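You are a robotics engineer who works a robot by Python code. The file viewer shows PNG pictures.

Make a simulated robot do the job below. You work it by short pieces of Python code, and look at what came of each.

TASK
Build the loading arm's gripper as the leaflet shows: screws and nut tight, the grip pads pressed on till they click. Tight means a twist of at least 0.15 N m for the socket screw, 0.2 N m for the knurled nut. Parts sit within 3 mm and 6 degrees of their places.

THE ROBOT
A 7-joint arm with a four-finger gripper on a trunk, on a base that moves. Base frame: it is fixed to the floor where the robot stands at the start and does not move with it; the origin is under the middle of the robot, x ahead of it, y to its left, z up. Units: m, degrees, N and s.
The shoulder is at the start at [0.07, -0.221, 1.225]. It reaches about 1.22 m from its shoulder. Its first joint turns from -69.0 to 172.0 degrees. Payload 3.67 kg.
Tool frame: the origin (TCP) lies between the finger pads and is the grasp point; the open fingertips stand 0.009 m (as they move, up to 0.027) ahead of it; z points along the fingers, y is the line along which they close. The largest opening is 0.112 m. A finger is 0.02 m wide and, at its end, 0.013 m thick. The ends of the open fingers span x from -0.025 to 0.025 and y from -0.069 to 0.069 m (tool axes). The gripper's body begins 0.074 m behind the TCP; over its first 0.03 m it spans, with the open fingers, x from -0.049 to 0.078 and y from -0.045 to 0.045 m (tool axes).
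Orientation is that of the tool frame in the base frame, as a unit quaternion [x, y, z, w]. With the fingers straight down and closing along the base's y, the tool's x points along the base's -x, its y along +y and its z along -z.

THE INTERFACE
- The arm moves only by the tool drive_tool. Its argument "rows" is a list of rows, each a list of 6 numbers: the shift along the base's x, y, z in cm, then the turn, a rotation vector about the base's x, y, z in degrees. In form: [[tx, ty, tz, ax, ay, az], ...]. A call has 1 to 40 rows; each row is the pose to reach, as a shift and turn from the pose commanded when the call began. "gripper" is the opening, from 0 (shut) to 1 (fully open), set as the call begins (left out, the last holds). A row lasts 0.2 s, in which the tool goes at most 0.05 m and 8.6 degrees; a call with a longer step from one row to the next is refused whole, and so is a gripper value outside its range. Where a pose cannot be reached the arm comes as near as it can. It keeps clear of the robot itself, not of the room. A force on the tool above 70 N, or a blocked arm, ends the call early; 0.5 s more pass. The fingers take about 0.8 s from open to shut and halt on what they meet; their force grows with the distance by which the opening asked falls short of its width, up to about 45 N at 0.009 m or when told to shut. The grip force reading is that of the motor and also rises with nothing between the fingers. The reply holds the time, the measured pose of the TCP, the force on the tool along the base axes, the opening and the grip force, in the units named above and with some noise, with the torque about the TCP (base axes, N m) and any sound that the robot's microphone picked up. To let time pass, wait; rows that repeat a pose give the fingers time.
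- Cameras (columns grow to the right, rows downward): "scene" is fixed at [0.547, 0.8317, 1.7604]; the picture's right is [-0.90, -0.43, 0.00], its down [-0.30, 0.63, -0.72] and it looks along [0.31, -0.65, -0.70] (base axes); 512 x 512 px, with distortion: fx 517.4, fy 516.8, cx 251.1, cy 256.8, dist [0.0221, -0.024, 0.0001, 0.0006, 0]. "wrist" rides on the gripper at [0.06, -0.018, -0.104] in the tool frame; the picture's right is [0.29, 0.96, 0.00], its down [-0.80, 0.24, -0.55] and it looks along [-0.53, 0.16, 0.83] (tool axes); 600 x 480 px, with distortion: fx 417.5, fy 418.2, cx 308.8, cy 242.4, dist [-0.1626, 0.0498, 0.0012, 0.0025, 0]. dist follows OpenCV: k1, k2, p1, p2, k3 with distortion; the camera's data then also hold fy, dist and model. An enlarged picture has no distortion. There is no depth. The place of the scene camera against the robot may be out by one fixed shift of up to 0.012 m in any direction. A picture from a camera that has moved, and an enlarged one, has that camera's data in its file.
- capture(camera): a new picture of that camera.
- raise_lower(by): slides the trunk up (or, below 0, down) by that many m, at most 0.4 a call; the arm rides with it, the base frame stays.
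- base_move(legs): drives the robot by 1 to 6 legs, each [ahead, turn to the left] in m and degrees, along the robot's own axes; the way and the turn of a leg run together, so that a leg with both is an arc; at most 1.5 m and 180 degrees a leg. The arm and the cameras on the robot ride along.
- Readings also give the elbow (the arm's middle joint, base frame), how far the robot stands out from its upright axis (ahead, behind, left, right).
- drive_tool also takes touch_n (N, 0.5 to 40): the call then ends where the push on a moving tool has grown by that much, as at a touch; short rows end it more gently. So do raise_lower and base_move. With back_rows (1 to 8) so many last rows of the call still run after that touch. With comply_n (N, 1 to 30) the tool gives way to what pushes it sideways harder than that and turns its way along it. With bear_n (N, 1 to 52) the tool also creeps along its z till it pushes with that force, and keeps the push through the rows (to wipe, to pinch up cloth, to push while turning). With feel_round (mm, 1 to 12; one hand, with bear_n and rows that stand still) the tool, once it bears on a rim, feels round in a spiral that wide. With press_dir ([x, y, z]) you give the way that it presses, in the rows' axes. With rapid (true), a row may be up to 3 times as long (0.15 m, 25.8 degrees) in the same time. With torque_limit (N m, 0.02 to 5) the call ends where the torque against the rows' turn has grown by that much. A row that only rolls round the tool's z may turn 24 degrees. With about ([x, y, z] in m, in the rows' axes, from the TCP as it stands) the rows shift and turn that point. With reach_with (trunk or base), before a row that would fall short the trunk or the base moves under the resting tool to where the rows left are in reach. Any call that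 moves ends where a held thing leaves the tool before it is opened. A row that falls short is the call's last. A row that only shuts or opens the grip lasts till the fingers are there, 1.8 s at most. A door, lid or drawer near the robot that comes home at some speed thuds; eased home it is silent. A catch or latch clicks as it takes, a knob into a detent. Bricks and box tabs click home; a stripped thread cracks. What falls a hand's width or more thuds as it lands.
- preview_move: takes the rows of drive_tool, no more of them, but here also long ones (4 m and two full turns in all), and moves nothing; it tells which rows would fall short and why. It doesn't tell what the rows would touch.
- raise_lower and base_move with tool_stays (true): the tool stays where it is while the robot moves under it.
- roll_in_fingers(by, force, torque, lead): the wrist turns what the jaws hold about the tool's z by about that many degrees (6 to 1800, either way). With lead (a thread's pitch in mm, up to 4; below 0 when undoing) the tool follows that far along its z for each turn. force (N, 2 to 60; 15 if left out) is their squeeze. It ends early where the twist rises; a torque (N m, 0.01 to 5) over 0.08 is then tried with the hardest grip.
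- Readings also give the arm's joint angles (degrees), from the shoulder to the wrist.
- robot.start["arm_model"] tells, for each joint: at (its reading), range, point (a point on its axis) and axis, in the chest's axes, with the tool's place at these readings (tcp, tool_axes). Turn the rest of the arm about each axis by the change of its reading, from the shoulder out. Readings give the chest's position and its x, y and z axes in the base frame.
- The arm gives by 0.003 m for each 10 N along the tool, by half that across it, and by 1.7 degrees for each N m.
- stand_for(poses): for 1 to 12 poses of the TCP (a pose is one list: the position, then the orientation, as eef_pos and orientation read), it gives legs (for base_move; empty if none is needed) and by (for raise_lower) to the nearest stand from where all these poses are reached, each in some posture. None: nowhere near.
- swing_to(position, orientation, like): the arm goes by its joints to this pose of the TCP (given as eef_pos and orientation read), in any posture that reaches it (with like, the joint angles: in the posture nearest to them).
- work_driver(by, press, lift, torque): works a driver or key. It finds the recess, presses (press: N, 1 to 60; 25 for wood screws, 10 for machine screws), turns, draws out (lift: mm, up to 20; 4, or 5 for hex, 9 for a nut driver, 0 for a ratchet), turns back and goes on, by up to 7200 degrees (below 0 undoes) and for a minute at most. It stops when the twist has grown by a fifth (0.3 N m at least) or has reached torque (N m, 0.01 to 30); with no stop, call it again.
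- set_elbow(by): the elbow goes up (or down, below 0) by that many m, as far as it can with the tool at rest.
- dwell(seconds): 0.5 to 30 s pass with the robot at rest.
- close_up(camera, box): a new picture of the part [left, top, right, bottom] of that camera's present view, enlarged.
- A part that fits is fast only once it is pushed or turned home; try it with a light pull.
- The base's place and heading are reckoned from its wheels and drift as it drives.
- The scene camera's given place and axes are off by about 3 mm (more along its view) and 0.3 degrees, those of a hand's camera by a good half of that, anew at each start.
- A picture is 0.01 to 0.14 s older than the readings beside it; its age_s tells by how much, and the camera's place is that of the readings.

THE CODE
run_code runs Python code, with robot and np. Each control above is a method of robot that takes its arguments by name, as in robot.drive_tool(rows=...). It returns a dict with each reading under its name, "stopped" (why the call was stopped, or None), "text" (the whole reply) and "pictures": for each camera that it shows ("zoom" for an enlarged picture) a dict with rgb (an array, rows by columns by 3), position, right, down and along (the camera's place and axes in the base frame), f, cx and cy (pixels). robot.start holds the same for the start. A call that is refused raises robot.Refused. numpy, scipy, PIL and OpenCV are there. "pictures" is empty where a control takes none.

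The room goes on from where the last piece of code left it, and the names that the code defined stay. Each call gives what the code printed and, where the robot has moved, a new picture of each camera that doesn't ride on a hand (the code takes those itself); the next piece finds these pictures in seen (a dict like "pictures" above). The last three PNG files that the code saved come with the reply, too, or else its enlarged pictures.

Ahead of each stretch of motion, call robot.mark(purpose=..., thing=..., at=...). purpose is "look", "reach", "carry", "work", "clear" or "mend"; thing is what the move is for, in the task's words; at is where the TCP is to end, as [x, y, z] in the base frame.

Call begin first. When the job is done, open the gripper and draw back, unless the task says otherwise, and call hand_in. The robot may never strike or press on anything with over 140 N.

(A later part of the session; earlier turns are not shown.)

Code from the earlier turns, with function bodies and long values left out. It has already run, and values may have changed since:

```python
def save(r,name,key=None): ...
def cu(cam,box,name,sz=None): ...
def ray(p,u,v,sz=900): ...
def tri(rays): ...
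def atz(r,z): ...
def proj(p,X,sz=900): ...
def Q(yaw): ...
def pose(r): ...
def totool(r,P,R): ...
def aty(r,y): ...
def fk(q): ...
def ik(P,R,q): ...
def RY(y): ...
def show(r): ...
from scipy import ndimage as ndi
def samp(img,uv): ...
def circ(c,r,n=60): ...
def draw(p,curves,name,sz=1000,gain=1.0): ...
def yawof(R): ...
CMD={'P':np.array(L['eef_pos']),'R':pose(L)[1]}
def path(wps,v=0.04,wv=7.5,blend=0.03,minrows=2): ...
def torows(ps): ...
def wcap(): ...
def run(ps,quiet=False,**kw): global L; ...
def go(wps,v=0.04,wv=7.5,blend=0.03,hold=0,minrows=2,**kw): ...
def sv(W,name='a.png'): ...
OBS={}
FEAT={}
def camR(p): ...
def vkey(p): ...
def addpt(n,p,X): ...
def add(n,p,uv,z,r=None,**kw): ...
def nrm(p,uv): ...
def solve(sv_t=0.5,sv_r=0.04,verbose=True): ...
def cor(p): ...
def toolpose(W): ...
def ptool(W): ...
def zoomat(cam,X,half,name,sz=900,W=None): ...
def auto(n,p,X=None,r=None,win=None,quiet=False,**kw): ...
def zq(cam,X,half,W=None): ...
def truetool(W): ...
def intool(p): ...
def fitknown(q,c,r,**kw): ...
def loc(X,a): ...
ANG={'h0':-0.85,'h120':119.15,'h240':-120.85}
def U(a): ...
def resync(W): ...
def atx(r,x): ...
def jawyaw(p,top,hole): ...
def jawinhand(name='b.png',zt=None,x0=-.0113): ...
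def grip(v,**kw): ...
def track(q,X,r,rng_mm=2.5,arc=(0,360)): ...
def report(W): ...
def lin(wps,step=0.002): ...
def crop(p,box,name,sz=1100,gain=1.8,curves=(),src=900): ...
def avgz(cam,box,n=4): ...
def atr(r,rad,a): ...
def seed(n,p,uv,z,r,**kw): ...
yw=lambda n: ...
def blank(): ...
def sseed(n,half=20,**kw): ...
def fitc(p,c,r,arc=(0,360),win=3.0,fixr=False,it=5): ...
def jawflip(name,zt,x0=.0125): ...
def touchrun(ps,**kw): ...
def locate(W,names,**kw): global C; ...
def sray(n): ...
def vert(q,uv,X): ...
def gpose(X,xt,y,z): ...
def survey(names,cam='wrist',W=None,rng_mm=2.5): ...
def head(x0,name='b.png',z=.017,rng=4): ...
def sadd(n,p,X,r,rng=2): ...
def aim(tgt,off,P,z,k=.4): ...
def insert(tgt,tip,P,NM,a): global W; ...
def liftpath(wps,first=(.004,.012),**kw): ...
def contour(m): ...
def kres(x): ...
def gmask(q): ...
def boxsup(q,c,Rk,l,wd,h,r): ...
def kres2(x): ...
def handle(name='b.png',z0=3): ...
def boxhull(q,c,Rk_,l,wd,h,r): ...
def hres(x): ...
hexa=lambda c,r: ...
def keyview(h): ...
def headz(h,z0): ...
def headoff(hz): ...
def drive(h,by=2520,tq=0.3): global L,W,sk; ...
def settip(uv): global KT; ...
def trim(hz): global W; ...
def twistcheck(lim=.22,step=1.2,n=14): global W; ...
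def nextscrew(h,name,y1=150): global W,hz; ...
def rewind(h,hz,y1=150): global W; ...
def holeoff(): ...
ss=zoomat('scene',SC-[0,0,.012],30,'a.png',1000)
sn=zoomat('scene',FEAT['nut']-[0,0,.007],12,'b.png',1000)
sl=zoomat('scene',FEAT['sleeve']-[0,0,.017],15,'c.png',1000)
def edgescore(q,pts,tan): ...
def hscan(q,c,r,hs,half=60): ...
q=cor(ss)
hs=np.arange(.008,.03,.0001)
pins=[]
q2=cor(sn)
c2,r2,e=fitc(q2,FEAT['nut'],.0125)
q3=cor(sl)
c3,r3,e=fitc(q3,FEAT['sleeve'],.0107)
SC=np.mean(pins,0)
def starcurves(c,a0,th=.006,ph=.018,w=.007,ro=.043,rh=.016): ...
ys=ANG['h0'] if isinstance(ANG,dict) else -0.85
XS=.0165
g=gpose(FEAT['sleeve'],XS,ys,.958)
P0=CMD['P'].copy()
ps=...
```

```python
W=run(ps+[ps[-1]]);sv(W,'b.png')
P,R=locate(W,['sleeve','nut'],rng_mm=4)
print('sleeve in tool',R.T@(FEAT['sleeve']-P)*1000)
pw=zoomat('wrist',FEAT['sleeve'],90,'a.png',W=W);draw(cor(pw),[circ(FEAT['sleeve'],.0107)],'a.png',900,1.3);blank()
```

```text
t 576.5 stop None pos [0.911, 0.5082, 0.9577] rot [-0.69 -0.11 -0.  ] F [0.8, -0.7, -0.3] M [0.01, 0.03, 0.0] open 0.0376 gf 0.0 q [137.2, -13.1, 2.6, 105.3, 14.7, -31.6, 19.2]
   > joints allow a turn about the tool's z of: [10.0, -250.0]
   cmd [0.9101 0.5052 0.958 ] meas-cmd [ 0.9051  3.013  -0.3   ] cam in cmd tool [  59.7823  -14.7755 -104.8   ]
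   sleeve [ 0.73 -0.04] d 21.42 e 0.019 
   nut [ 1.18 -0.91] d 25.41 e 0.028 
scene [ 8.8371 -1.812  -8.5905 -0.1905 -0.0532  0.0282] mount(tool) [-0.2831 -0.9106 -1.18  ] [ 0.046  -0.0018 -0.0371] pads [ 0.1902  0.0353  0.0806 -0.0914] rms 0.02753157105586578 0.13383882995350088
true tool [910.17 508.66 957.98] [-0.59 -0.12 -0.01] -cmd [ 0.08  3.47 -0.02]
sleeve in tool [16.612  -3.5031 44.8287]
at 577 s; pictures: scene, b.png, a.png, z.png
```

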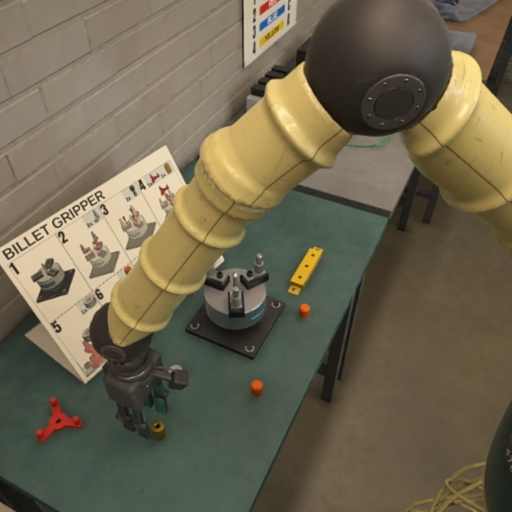

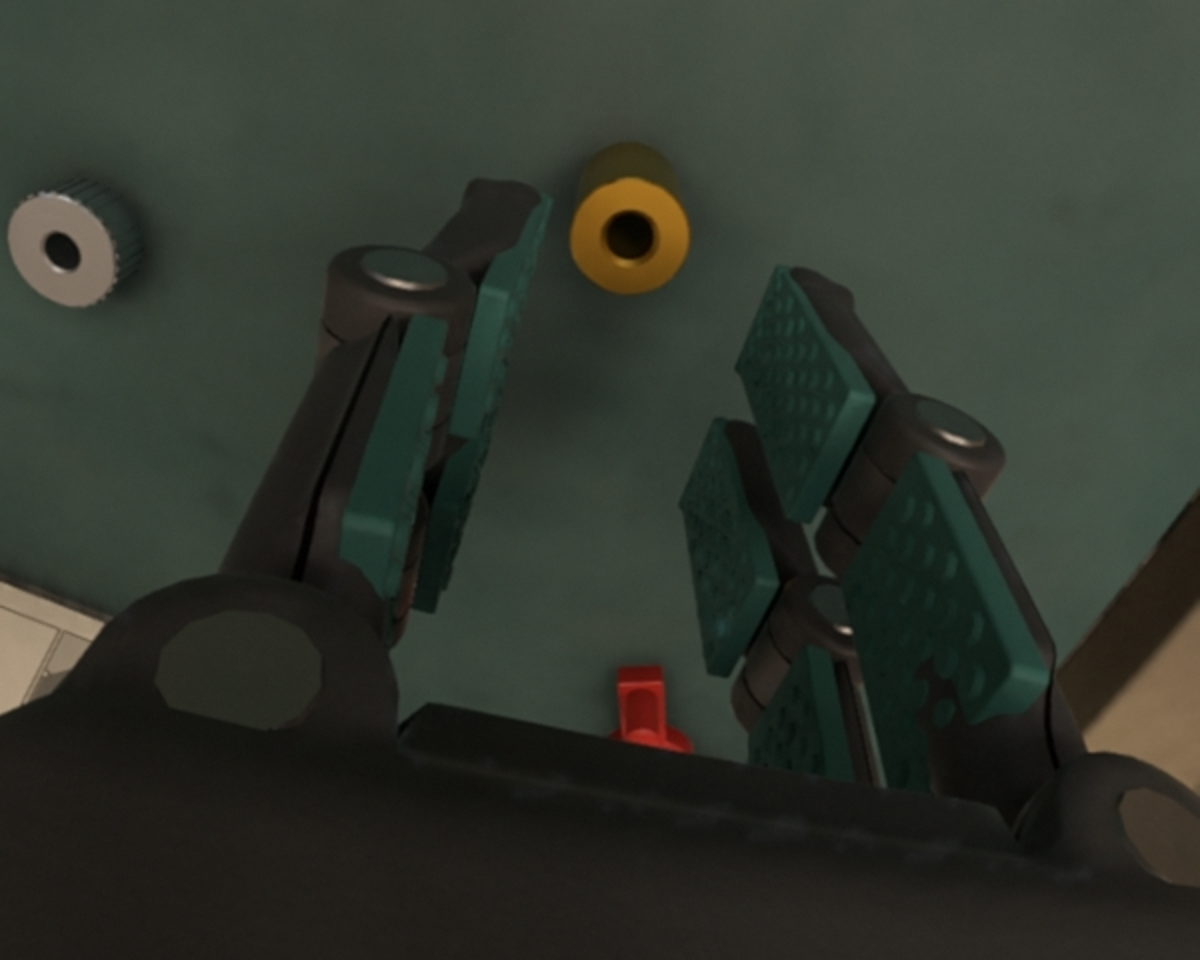

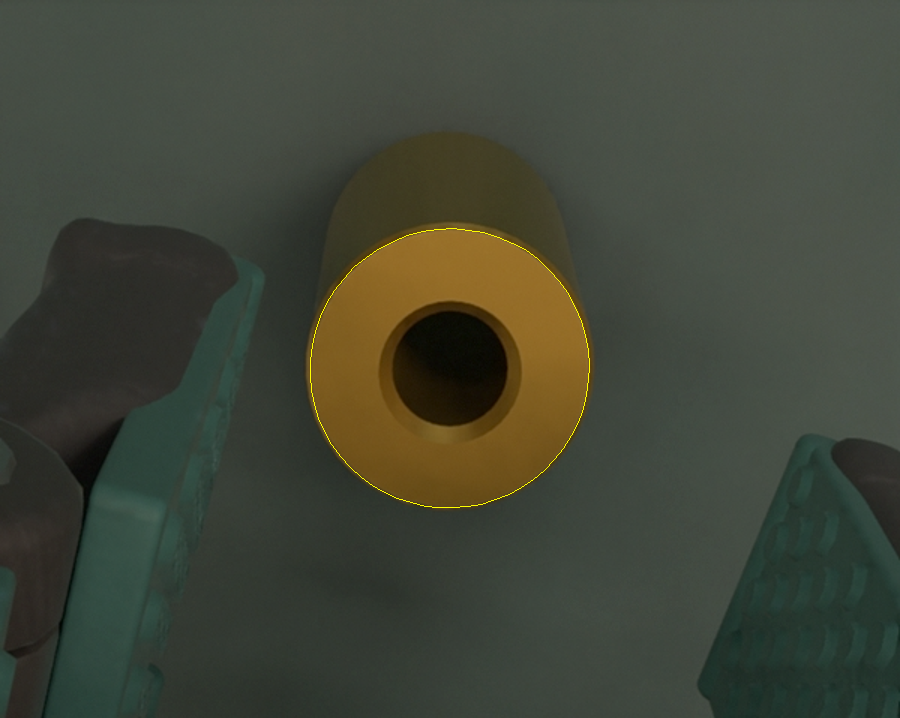

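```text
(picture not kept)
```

```python
g=aim(FEAT['sleeve'],np.array([.016,0,0]),P,.928,.25)
W=go([(g,None)],v=.012)
P,R=locate(W,['sleeve'],rng_mm=4)
print('sleeve in tool',R.T@(FEAT['sleeve']-P)*1000);sv(W,'b.png');blank()
```

```text
t 577.8 stop None pos [0.9108, 0.5054, 0.9287] rot [-0.69 -0.11 -0.  ] F [0.8, -0.1, -0.1] M [0.02, 0.0, 0.02] open 0.0376 gf 0.2 q [134.6, -12.8, 2.5, 105.2, 14.7, -29.1, 18.9]
   > joints allow a turn about the tool's z of: [20.0, -250.0]
   cmd [0.9096 0.5042 0.928 ] meas-cmd [1.1984 1.1906 0.7   ] cam in cmd tool [  58.5309  -18.6797 -105.    ]
   sleeve [ 1.35 -1.44] d 21.31 e 0.019 
scene [ 9.558  -2.4936 -9.2557 -0.1963 -0.0334  0.0483] mount(tool) [-0.2936 -0.867  -1.1408] [ 0.0446 -0.0187 -0.0164] pads [ 0.1698  0.0325  0.0476 -0.0887] rms 0.027379859444563035 0.13306138090456046
true tool [910.28 504.61 928.94] [-0.67 -0.14 -0.07] -cmd [0.67 0.4  0.94]
sleeve in tool [16.538   0.1282 15.5458]
at 578 s; pictures: scene, b.png, z.png
```

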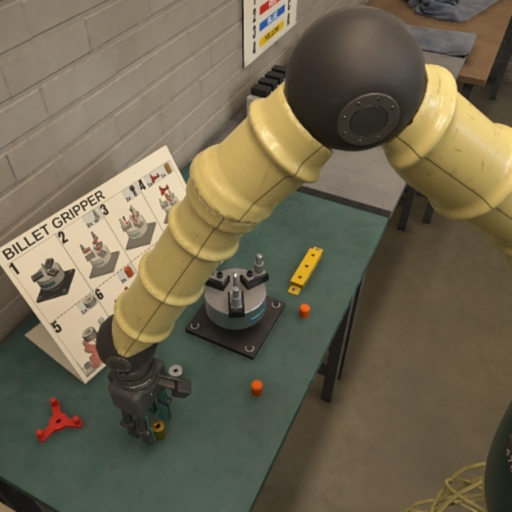

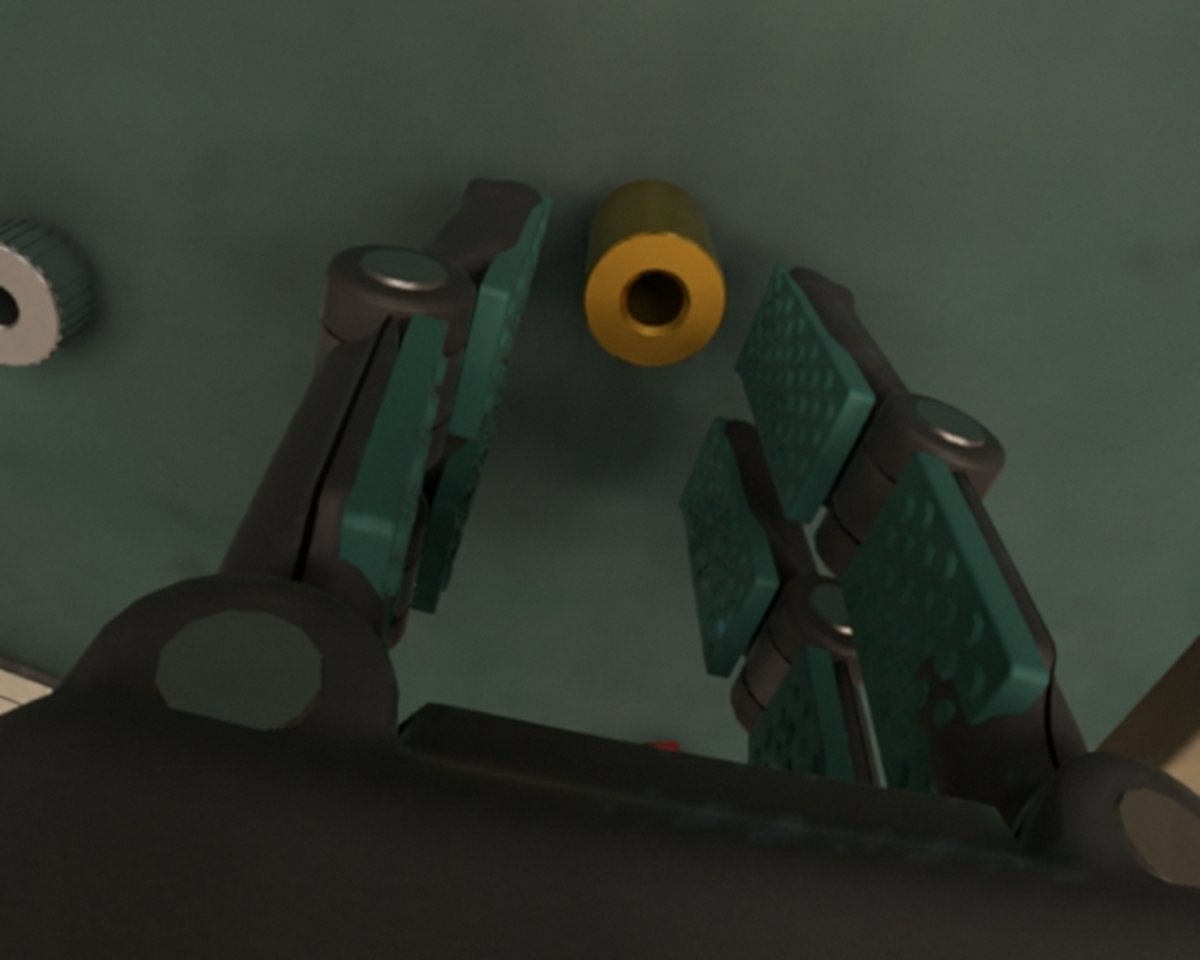

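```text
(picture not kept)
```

```python
def zt(X,half,n=1):
    u,v=proj(intool(wcap()),np.array(X),None)[0];hy=half*.8;u=np.clip(u,half,600-half);v=np.clip(v,hy,480-hy)
    return intool(avgz('wrist',[int(round(u-half)),int(round(v-hy)),int(round(u+half)),int(round(v+hy))],n))
def sleevepose(zt_=.0155):
    qt=zt([.0165,0,.026],70)
    c,r,e=track(qt,np.array([.0165,0,zt_]),.0107,2)
    b,rb,eb=fitc(qt,c+[0,0,.0343],.011,arc=(-85,40),fixr=True,win=5)
    print('top',c*1000,r*2000,round(e,3),'bottom',b*1000,round(eb,3))
    draw(qt,[circ(c,r),circ(b,.011)],'a.png',900,1.5);return c,b
c0,b0=sleevepose()
W=grip(0)
c1,b1=sleevepose()
sk=zoomat('scene',FEAT['sleeve']+[.015,0,.01],36,'c.png',1000);draw(cor(sk),[],'c.png',1100,2);blank()
```

```text
top [16.5405  0.122  15.5   ] 21.20058931693395 0.015 bottom [16.4539  0.2228 49.8   ] 0.027
t 578.3 stop None pos [0.911, 0.5052, 0.9282] rot [-0.69 -0.11 -0.  ] F [0.5, -0.4, -0.3] M [-0.02, 0.01, 0.01] open 0.0219 gf 44.8 q [134.5, -12.8, 2.4, 105.2, 14.7, -29.1, 18.9]
   > mean force: [-0.04, 0.09, 0.01]
   > joints allow a turn about the tool's z of: [20.0, -250.0]
   cmd [0.9096 0.5042 0.928 ] meas-cmd [1.3984 0.9906 0.2   ] cam in cmd tool [  58.2265  -18.9753 -104.5   ]
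top [16.605  -0.0053 15.5   ] 21.283791645821104 0.016 bottom [16.5692  0.0649 49.8   ] 0.033
at 578 s; pictures: scene, a.png, c.png, z.png
```

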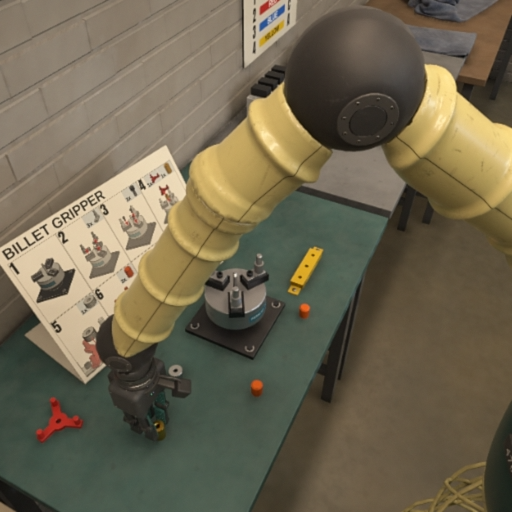

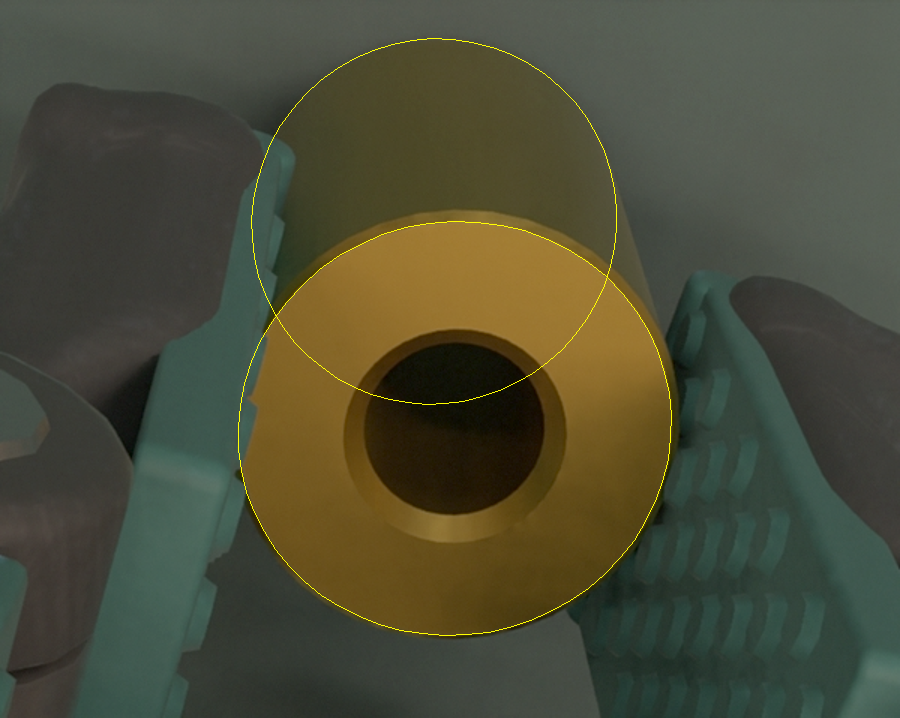

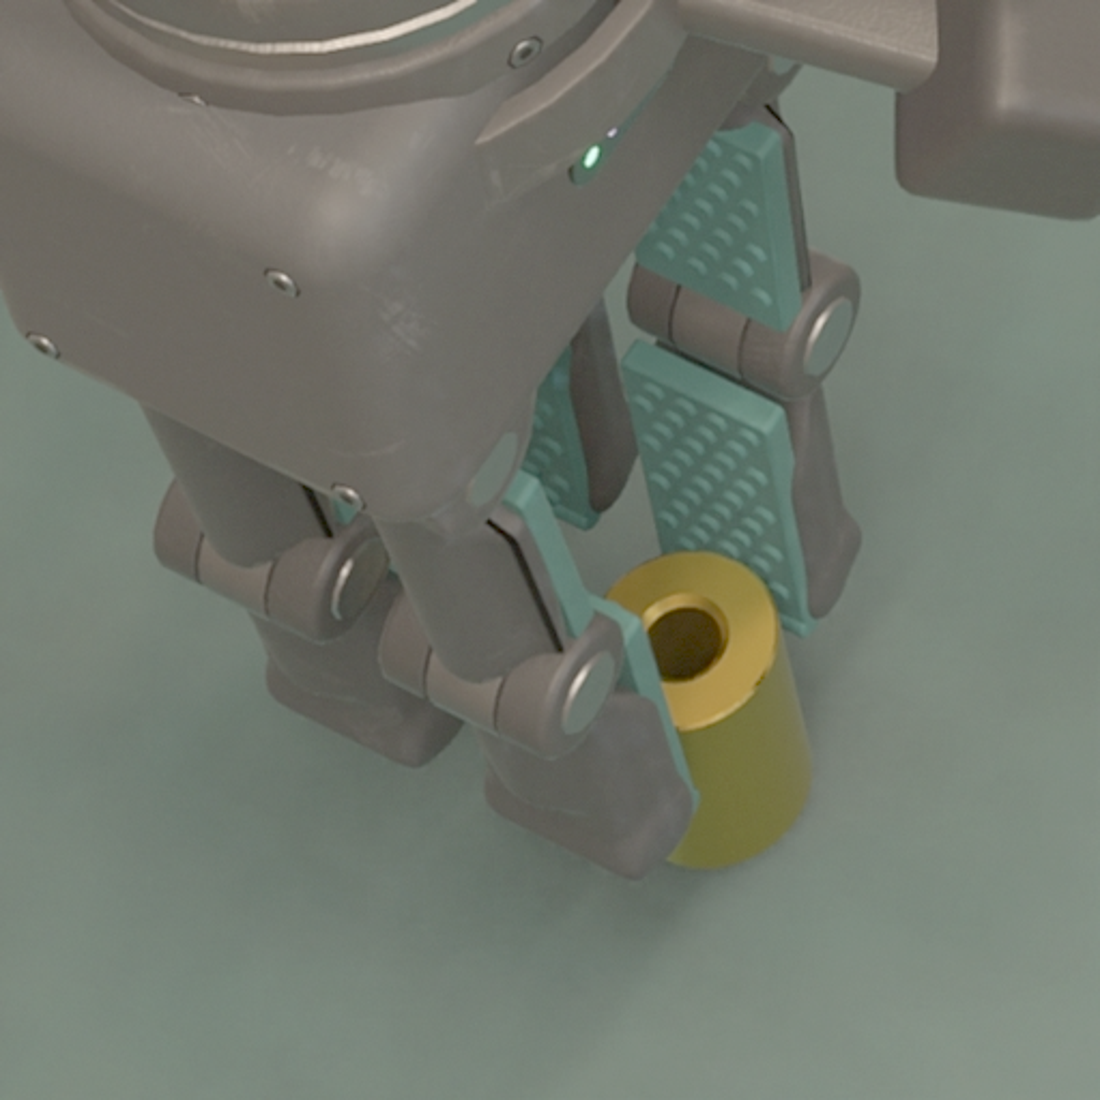

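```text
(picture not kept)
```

```python
SB=b1.copy()
g=FEAT['stud']+[0,0,.008]-CMD['R']@SB
robot.mark(purpose='carry',thing='brass sleeve',at=[g[0],g[1],1.025])
P0=CMD['P'].copy()
ps=liftpath([(P0+[0,-.005,.06],None),([g[0],.33,1.108],None),(g+[0,0,.028],None),(g,None)],v=.04,blend=.03)
W=run(ps+[ps[-1]]);sv(W,'b.png')
P,R=locate(W,['P120','P240','wNL','wNR'],rng_mm=4)
c1,b1=sleevepose()
print('stud - sleeve bottom',(FEAT['stud']-(P+R@b1))*1000)
sk=zoomat('scene',FEAT['stud'],25,'c.png',1000);draw(cor(sk),[circ(P+R@b1,.011),circ(FEAT['stud'],.004)],'c.png',1000,1.5)
```

```text
t 581.9 stop None pos [0.9072, 0.21, 1.0821] rot [-0.69 -0.11 -0.  ] F [0.3, 0.5, -0.7] M [0.03, -0.01, -0.02] open 0.0219 gf 45.2 q [154.7, 6.2, -15.3, 118.5, 1.8, -35.4, 3.1]
   > joints allow a turn about the tool's z of: [100.0, -230.0]
   cmd [0.907  0.2101 1.0823] meas-cmd [ 0.2397 -0.0742 -0.2217] cam in cmd tool [  60.2795  -19.3706 -105.4783]
   P120 [-0.18  0.29] d 9.11 e 0.007 
P240 out of view
wNL out of view
wNR out of view
scene [ 9.5531 -2.503  -9.2619 -0.1969 -0.0339  0.0487] mount(tool) [-0.2954 -0.8658 -1.1338] [ 0.0438 -0.0193 -0.0169] pads [ 0.1669  0.0324  0.0452 -0.0883] rms 0.027273183238743438 0.1328861995690189
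true tool [ 907.02  208.55 1083.85] [-0.68 -0.14 -0.07] -cmd [ 0.06 -1.52  1.52]
top [16.4566 -0.0285 15.5   ] 21.464203332935266 0.207 bottom [16.5293  0.0779 49.8   ] 0.017
stud - sleeve bottom [-0.2254  1.6217 -9.4881]
at 582 s; pictures: scene, b.png, a.png, c.png
```

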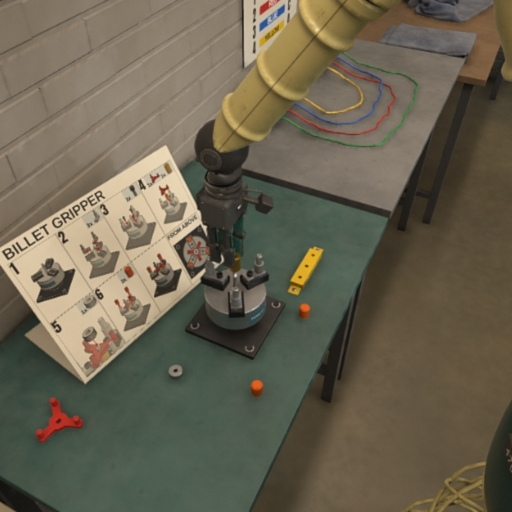

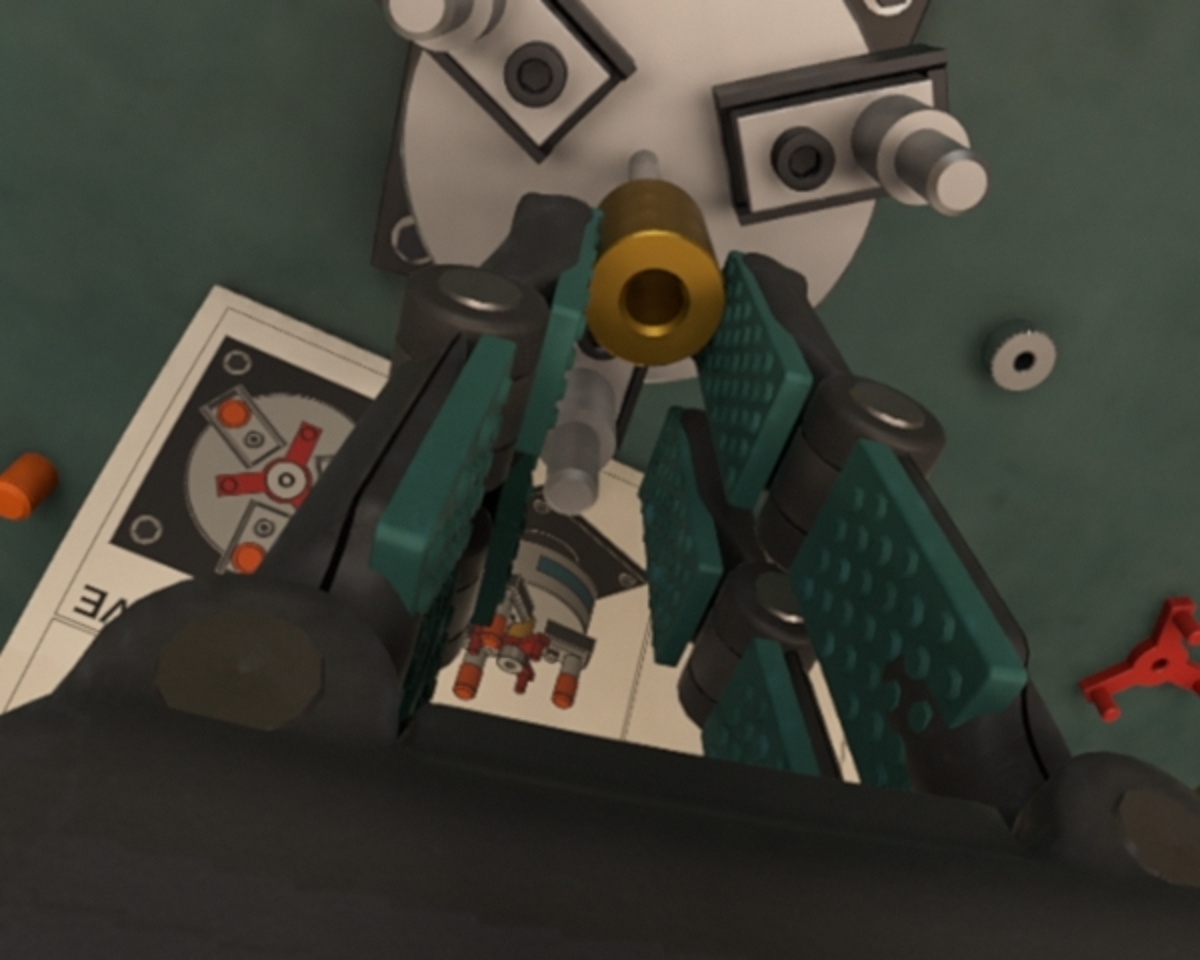

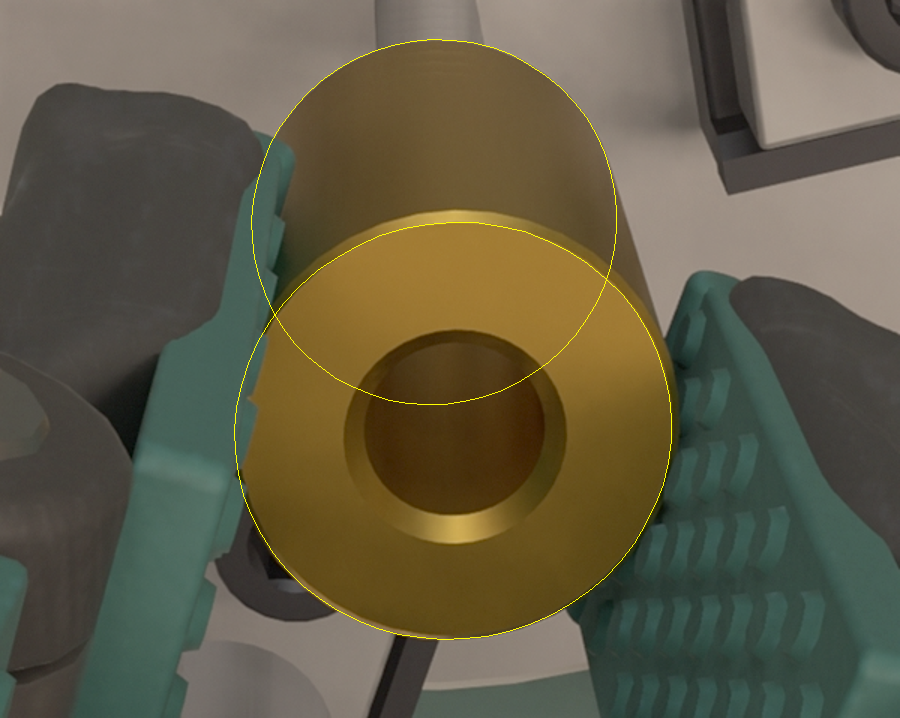

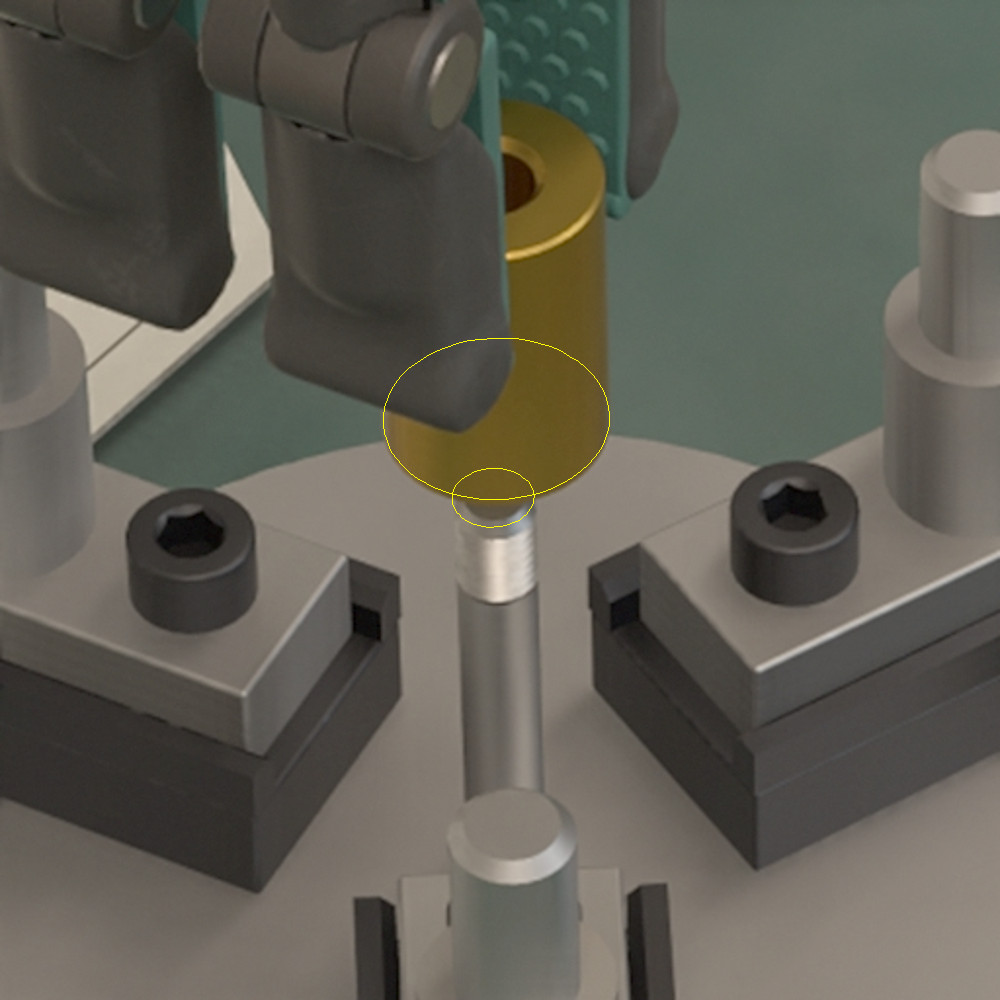

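```python
for n,h in(('H240','h240'),('H120','h120')):
    X=np.r_[FEAT[h][:2],1.003];p=zq('wrist',X,50,W);sadd(n,p,X,.0065)
X=np.r_[FEAT['h0'][:2],1.003];sadd('H0',zq('scene',X,25),X,.0065)
survey(['H240'],cam='scene');survey(['P0'],W=W)
p=cu('wrist',[0,205,100,285],'a.png',900)
X=atz(ray(cor(W),12,500,1200),.9063);print(X)
q=cor(p);c,r,e=track(q,X,.008,3);print(c,r,e);draw(q,[circ(c,r)],'a.png',900,1.3)
P,R=locate(W,[])
print('stud - sleeve bottom',(FEAT['stud']-(P+R@b1))*1000)
for n in('H0','H120','H240','P0','P120','P240'):print(n,FEAT[n]*1000)
p=zq('wrist',FEAT['H120'],50,W);draw(cor(p),[circ(FEAT['H120'],.0065)],'b.png',700,1.6);blank()
```

```text
H240 [ 0.066  -0.7408  0.    ] 13.11 0.021
H120 [ 0.1401 -0.4998  0.    ] 13.12 0.027
H0 [ 0.1767 -0.4946  0.    ] 12.87 0.087
   H240 [-0.07  0.54] d 12.88 e 0.072 
   P0 [ 0.47 -0.93] d 9.06 e 0.015 
[ 1.1113 -0.019   0.9063]
[ 1.115  -0.0224  0.9063] 0.008084523714761567 1.0
scene [ 9.4483 -2.4267 -9.115  -0.1958 -0.0366  0.0491] mount(tool) [-0.2912 -0.8665 -1.1394] [ 0.0436 -0.0188 -0.0148] pads [ 0.1701  0.0329  0.046  -0.0888] rms 0.0270361620752567 0.13323684533564986
true tool [ 907.11  208.95 1082.94] [-0.68 -0.13 -0.06] -cmd [ 0.15 -1.12  0.62]
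stud - sleeve bottom [-0.3016  1.2    -8.5473]
H0 [ 925.4402  209.6411 1003.    ]
H120 [ 873.3851  240.5151 1003.    ]
H240 [ 872.4604  180.0764 1002.9826]
P0 [ 947.6263  209.2362 1039.4932]
P120 [ 863.1232  259.5898 1039.3787]
P240 [ 861.2079  160.8943 1039.4725]
at 582 s; pictures: a.png, b.png, z.png
```

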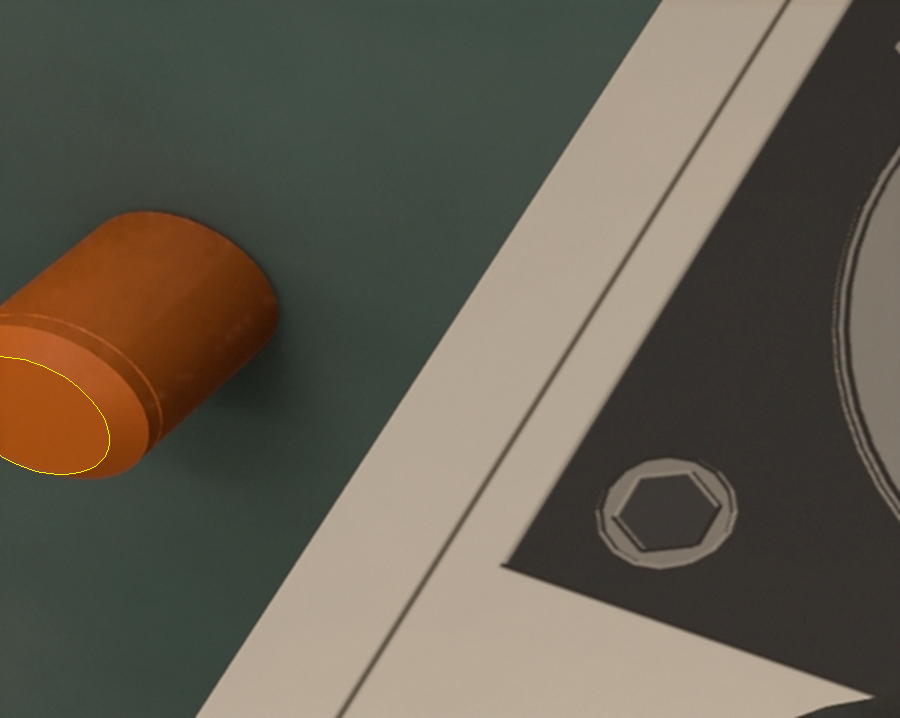

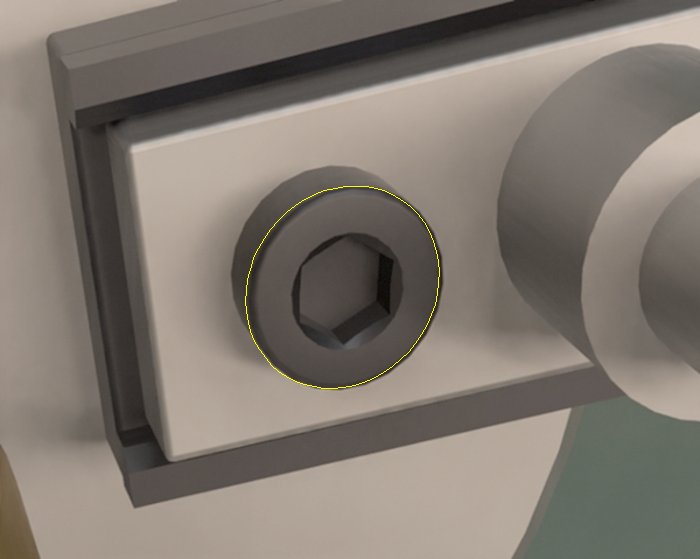

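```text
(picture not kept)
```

```python
FEAT['pad3']=np.array([1.1145,-.022,.9063])
for k in [k for k in OBS if k[1]=='H0']: del OBS[k]
SB=b1.copy()
g=aim(FEAT['stud'],SB,P,FEAT['stud'][2]+.0498+.002,.4)
W=go([(g,None)],v=.005)
P,R=locate(W,['P120','P0','H240','H120'])
d=FEAT['stud']-(P+R@SB);print('stud - sleeve bottom',d*1000)
if np.hypot(*d[:2])<.0016:
    g=aim(FEAT['stud'],SB,P,CMD['P'][2]-.0015,.5)
    ps=lin([(g,None),(g-[0,0,.006],None)],.002)
    sv_=dict(CMD);CMD['P']=ps[-1][0];ps+=lin([(np.r_[g[:2],1.034],None)],.005);CMD['P']=ps[-1][0];ps+=lin([(np.r_[g[:2],1.0245],None)],.003);CMD.update(sv_)
    W=touchrun(ps,touch_n=4);P,R=locate(W,['H120','P120'])
    c1,b1=sleevepose();print('sleeve bottom',(P+R@b1)*1000)
sv(W,'b.png');sk=zoomat('scene',FEAT['stud']-[0,0,.025],32,'c.png',1000);draw(cor(sk),[],'c.png',1000,1.5)
```

```text
t 582.8 stop None pos [0.9072, 0.2108, 1.0769] rot [-0.69 -0.11 -0.  ] F [0.5, 0.0, -0.5] M [0.04, 0.0, -0.01] open 0.0219 gf 44.8 q [154.2, 6.2, -15.1, 118.6, 1.9, -34.8, 3.1]
   > joints allow a turn about the tool's z of: [100.0, -230.0]
   cmd [0.9069 0.2105 1.0764] meas-cmd [0.3444 0.2979 0.5466] cam in cmd tool [  60.9744  -19.4088 -105.2466]
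   P120 [-0.9  -1.38] d 9.03 e 0.007 
   P0 [-0.82 -1.25] d 9.01 e 0.015 
   H240 [-0.79 -1.38] d 13.06 e 0.021 
   H120 [-0.94 -1.19] d 13.07 e 0.03 
scene [ 9.3818 -2.4054 -9.13   -0.1925 -0.0375  0.0501] mount(tool) [-0.3013 -0.8633 -1.1261] [ 0.0441 -0.0178 -0.0099] pads [ 0.1643  0.0324  0.0357 -0.0875] rms 0.026815726554080287 0.1332796715422272
true tool [ 906.61  210.44 1077.63] [-0.61 -0.02 -0.05] -cmd [-0.25 -0.07  1.28]
stud - sleeve bottom [ 0.2652 -0.3056 -3.2748]
t 584.8 stop stopped in row 7: the force on the tool changed by as much as was asked; the commanded pose now lies on the row's line, as far along as the tool got pos [0.9075, 0.2117, 1.062] rot [-0.57  0.   -0.11] F [-0.3, -0.9, 0.7] M [0.0, 0.06, 0.0] open 0.0219 gf 44.7 q [152.7, 6.5, -14.9, 118.8, 1.9, -33.2, 3.1]
   > joints allow a turn about the tool's z of: [110.0, -230.0]
   > stopped in row 7: the force on the tool changed by as much as was asked; the commanded pose now lies on the row's line, as far along as the tool got
   cmd [0.907  0.2101 1.0245] meas-cmd [ 0.4839  1.6464 37.5   ] cam in cmd tool [  60.5668  -17.254  -141.1   ]
   cmd now [0.907  0.2101 1.0618]
   H120 [-0.73  0.64] d 12.9 e 1.0 REJECTED
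   P120 [-0.78  0.25] d 9.03 e 0.009 
scene [ 9.3731 -2.4356 -9.1704 -0.1932 -0.0381  0.0511] mount(tool) [-0.3105 -0.8595 -1.105 ] [ 0.0428 -0.0186 -0.0096] pads [ 0.1553  0.0319  0.0266 -0.086 ] rms 0.026724906336355474 0.1328497776046714
true tool [ 907.23  210.83 1061.66] [-0.61 -0.08 -0.01] -cmd [ 0.22  0.78 -0.18]
top [16.4098 -0.0208 15.5   ] 21.468731928372655 0.076 bottom [16.6047  0.0838 49.8   ] 0.019
sleeve bottom [ 890.6976  211.0773 1011.8322]
at 585 s; pictures: scene, a.png, b.png, c.png
```

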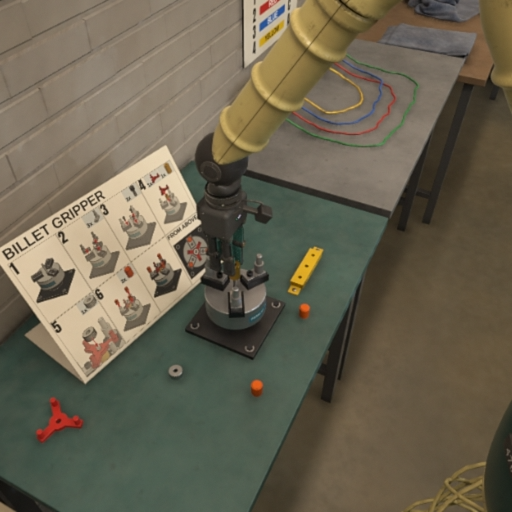

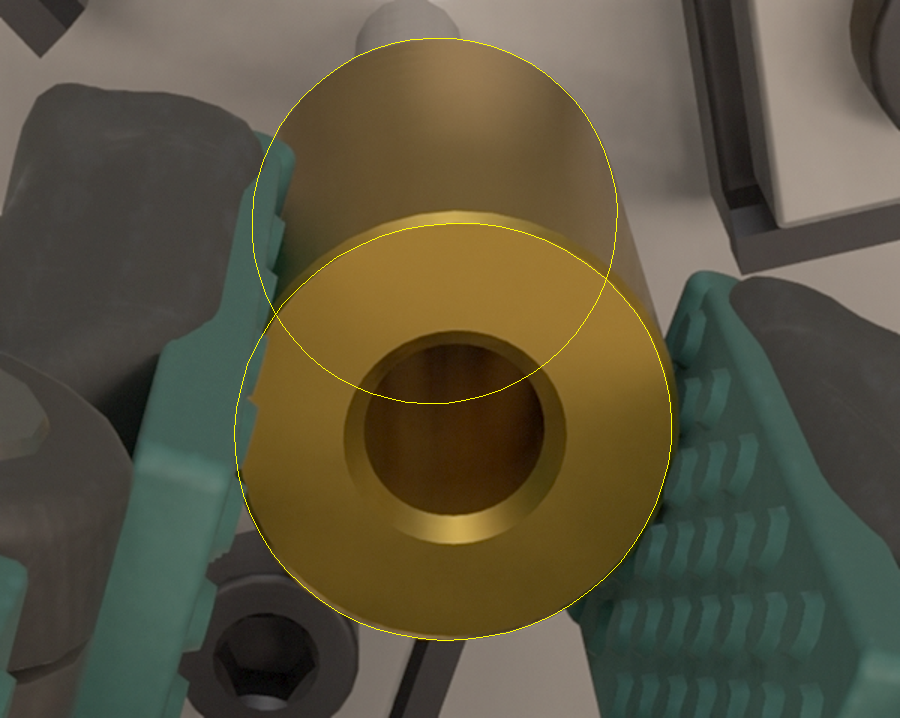

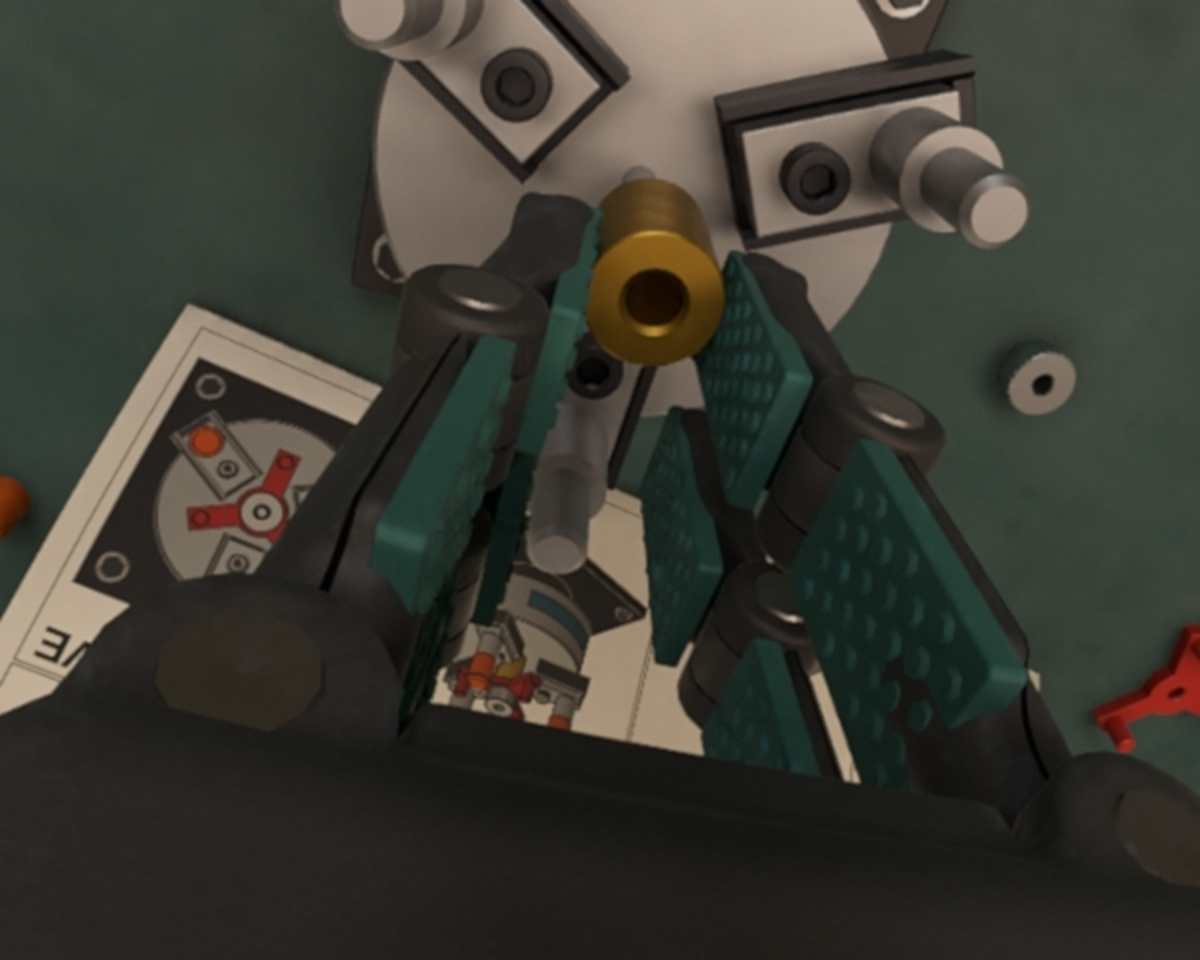

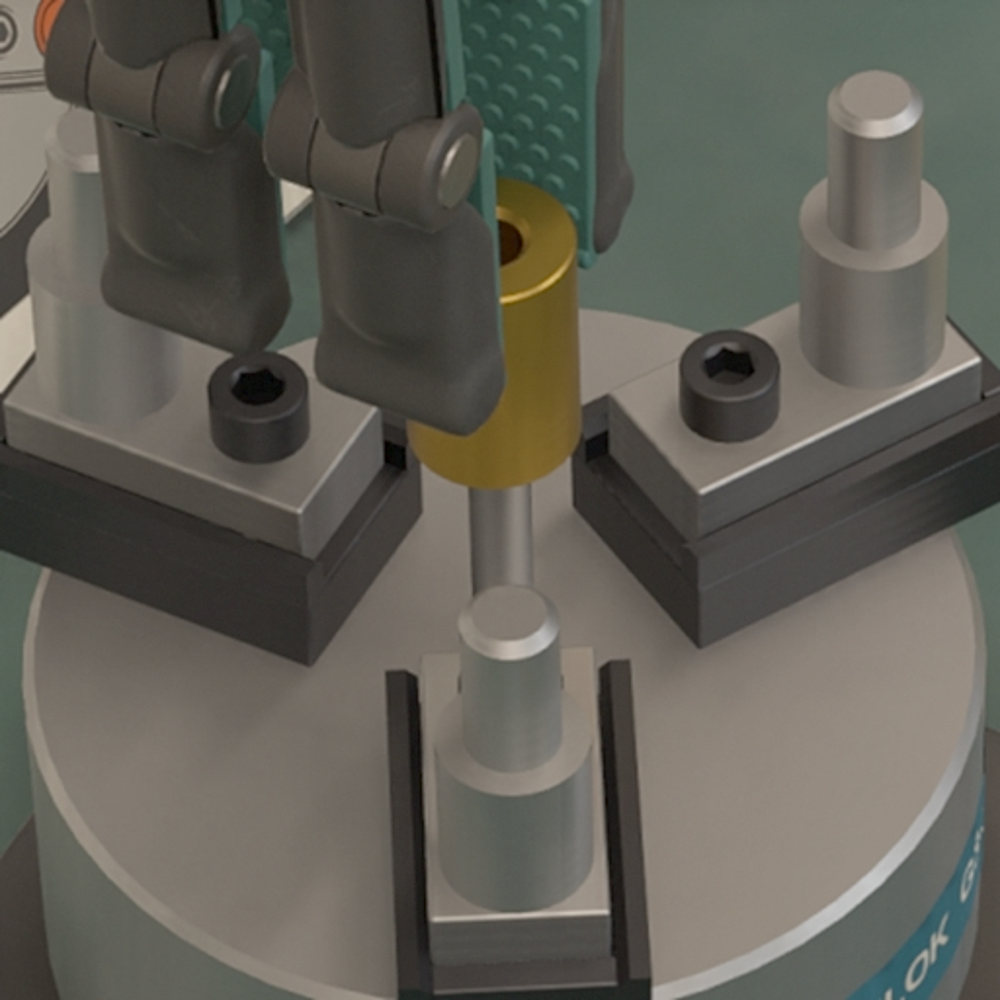

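```python
g=CMD['P']+[-.0003,-.0005,-.002]
ps=lin([(g,None),(np.r_[g[:2],1.0245],None)],.0035)
W=touchrun(ps,touch_n=8);P,R=locate(W,['H120','P120','H240'])
c1,b1=sleevepose();print('sleeve bottom',(P+R@b1)*1000)
sv(W,'b.png');sk=zoomat('scene',FEAT['stud']-[0,0,.025],32,'c.png',1000);draw(cor(sk),[],'c.png',1000,1.5)
```

```text
t 587.6 stop None pos [0.9078, 0.2109, 1.0272] rot [-0.69 -0.    0.11] F [-2.4, 3.6, -0.5] M [0.08, 0.02, -0.05] open 0.0219 gf 44.9 q [149.4, 7.7, -14.5, 119.1, 2.0, -29.5, 2.9]
   > joints allow a turn about the tool's z of: [120.0, -230.0]
   cmd [0.9067 0.2096 1.0245] meas-cmd [1.0839 1.3464 2.7   ] cam in cmd tool [  59.7669  -17.2421 -105.6   ]
   H120 [0.03 1.57] d 12.93 e 1.0 REJECTED
   P120 [-0.39  1.1 ] d 9.05 e 0.009 
   H240 [-0.47  1.06] d 13.06 e 0.017 
scene [ 9.4099 -2.5052 -9.1949 -0.1973 -0.0383  0.0515] mount(tool) [-0.3168 -0.8581 -1.0878] [ 0.0411 -0.0194 -0.0116] pads [ 0.1478  0.031   0.0209 -0.0849] rms 0.026504023845044754 0.13230701223841115
true tool [ 907.4   209.48 1026.1 ] [-0.8  -0.04  0.03] -cmd [ 0.69 -0.07  1.6 ]
top [16.4129  0.0012 15.5   ] 21.43711517083301 0.106 bottom [16.5997  0.1101 49.8   ] 0.017
sleeve bottom [890.8388 209.8479 976.2844]
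at 588 s; pictures: scene, a.png, b.png, c.png
```

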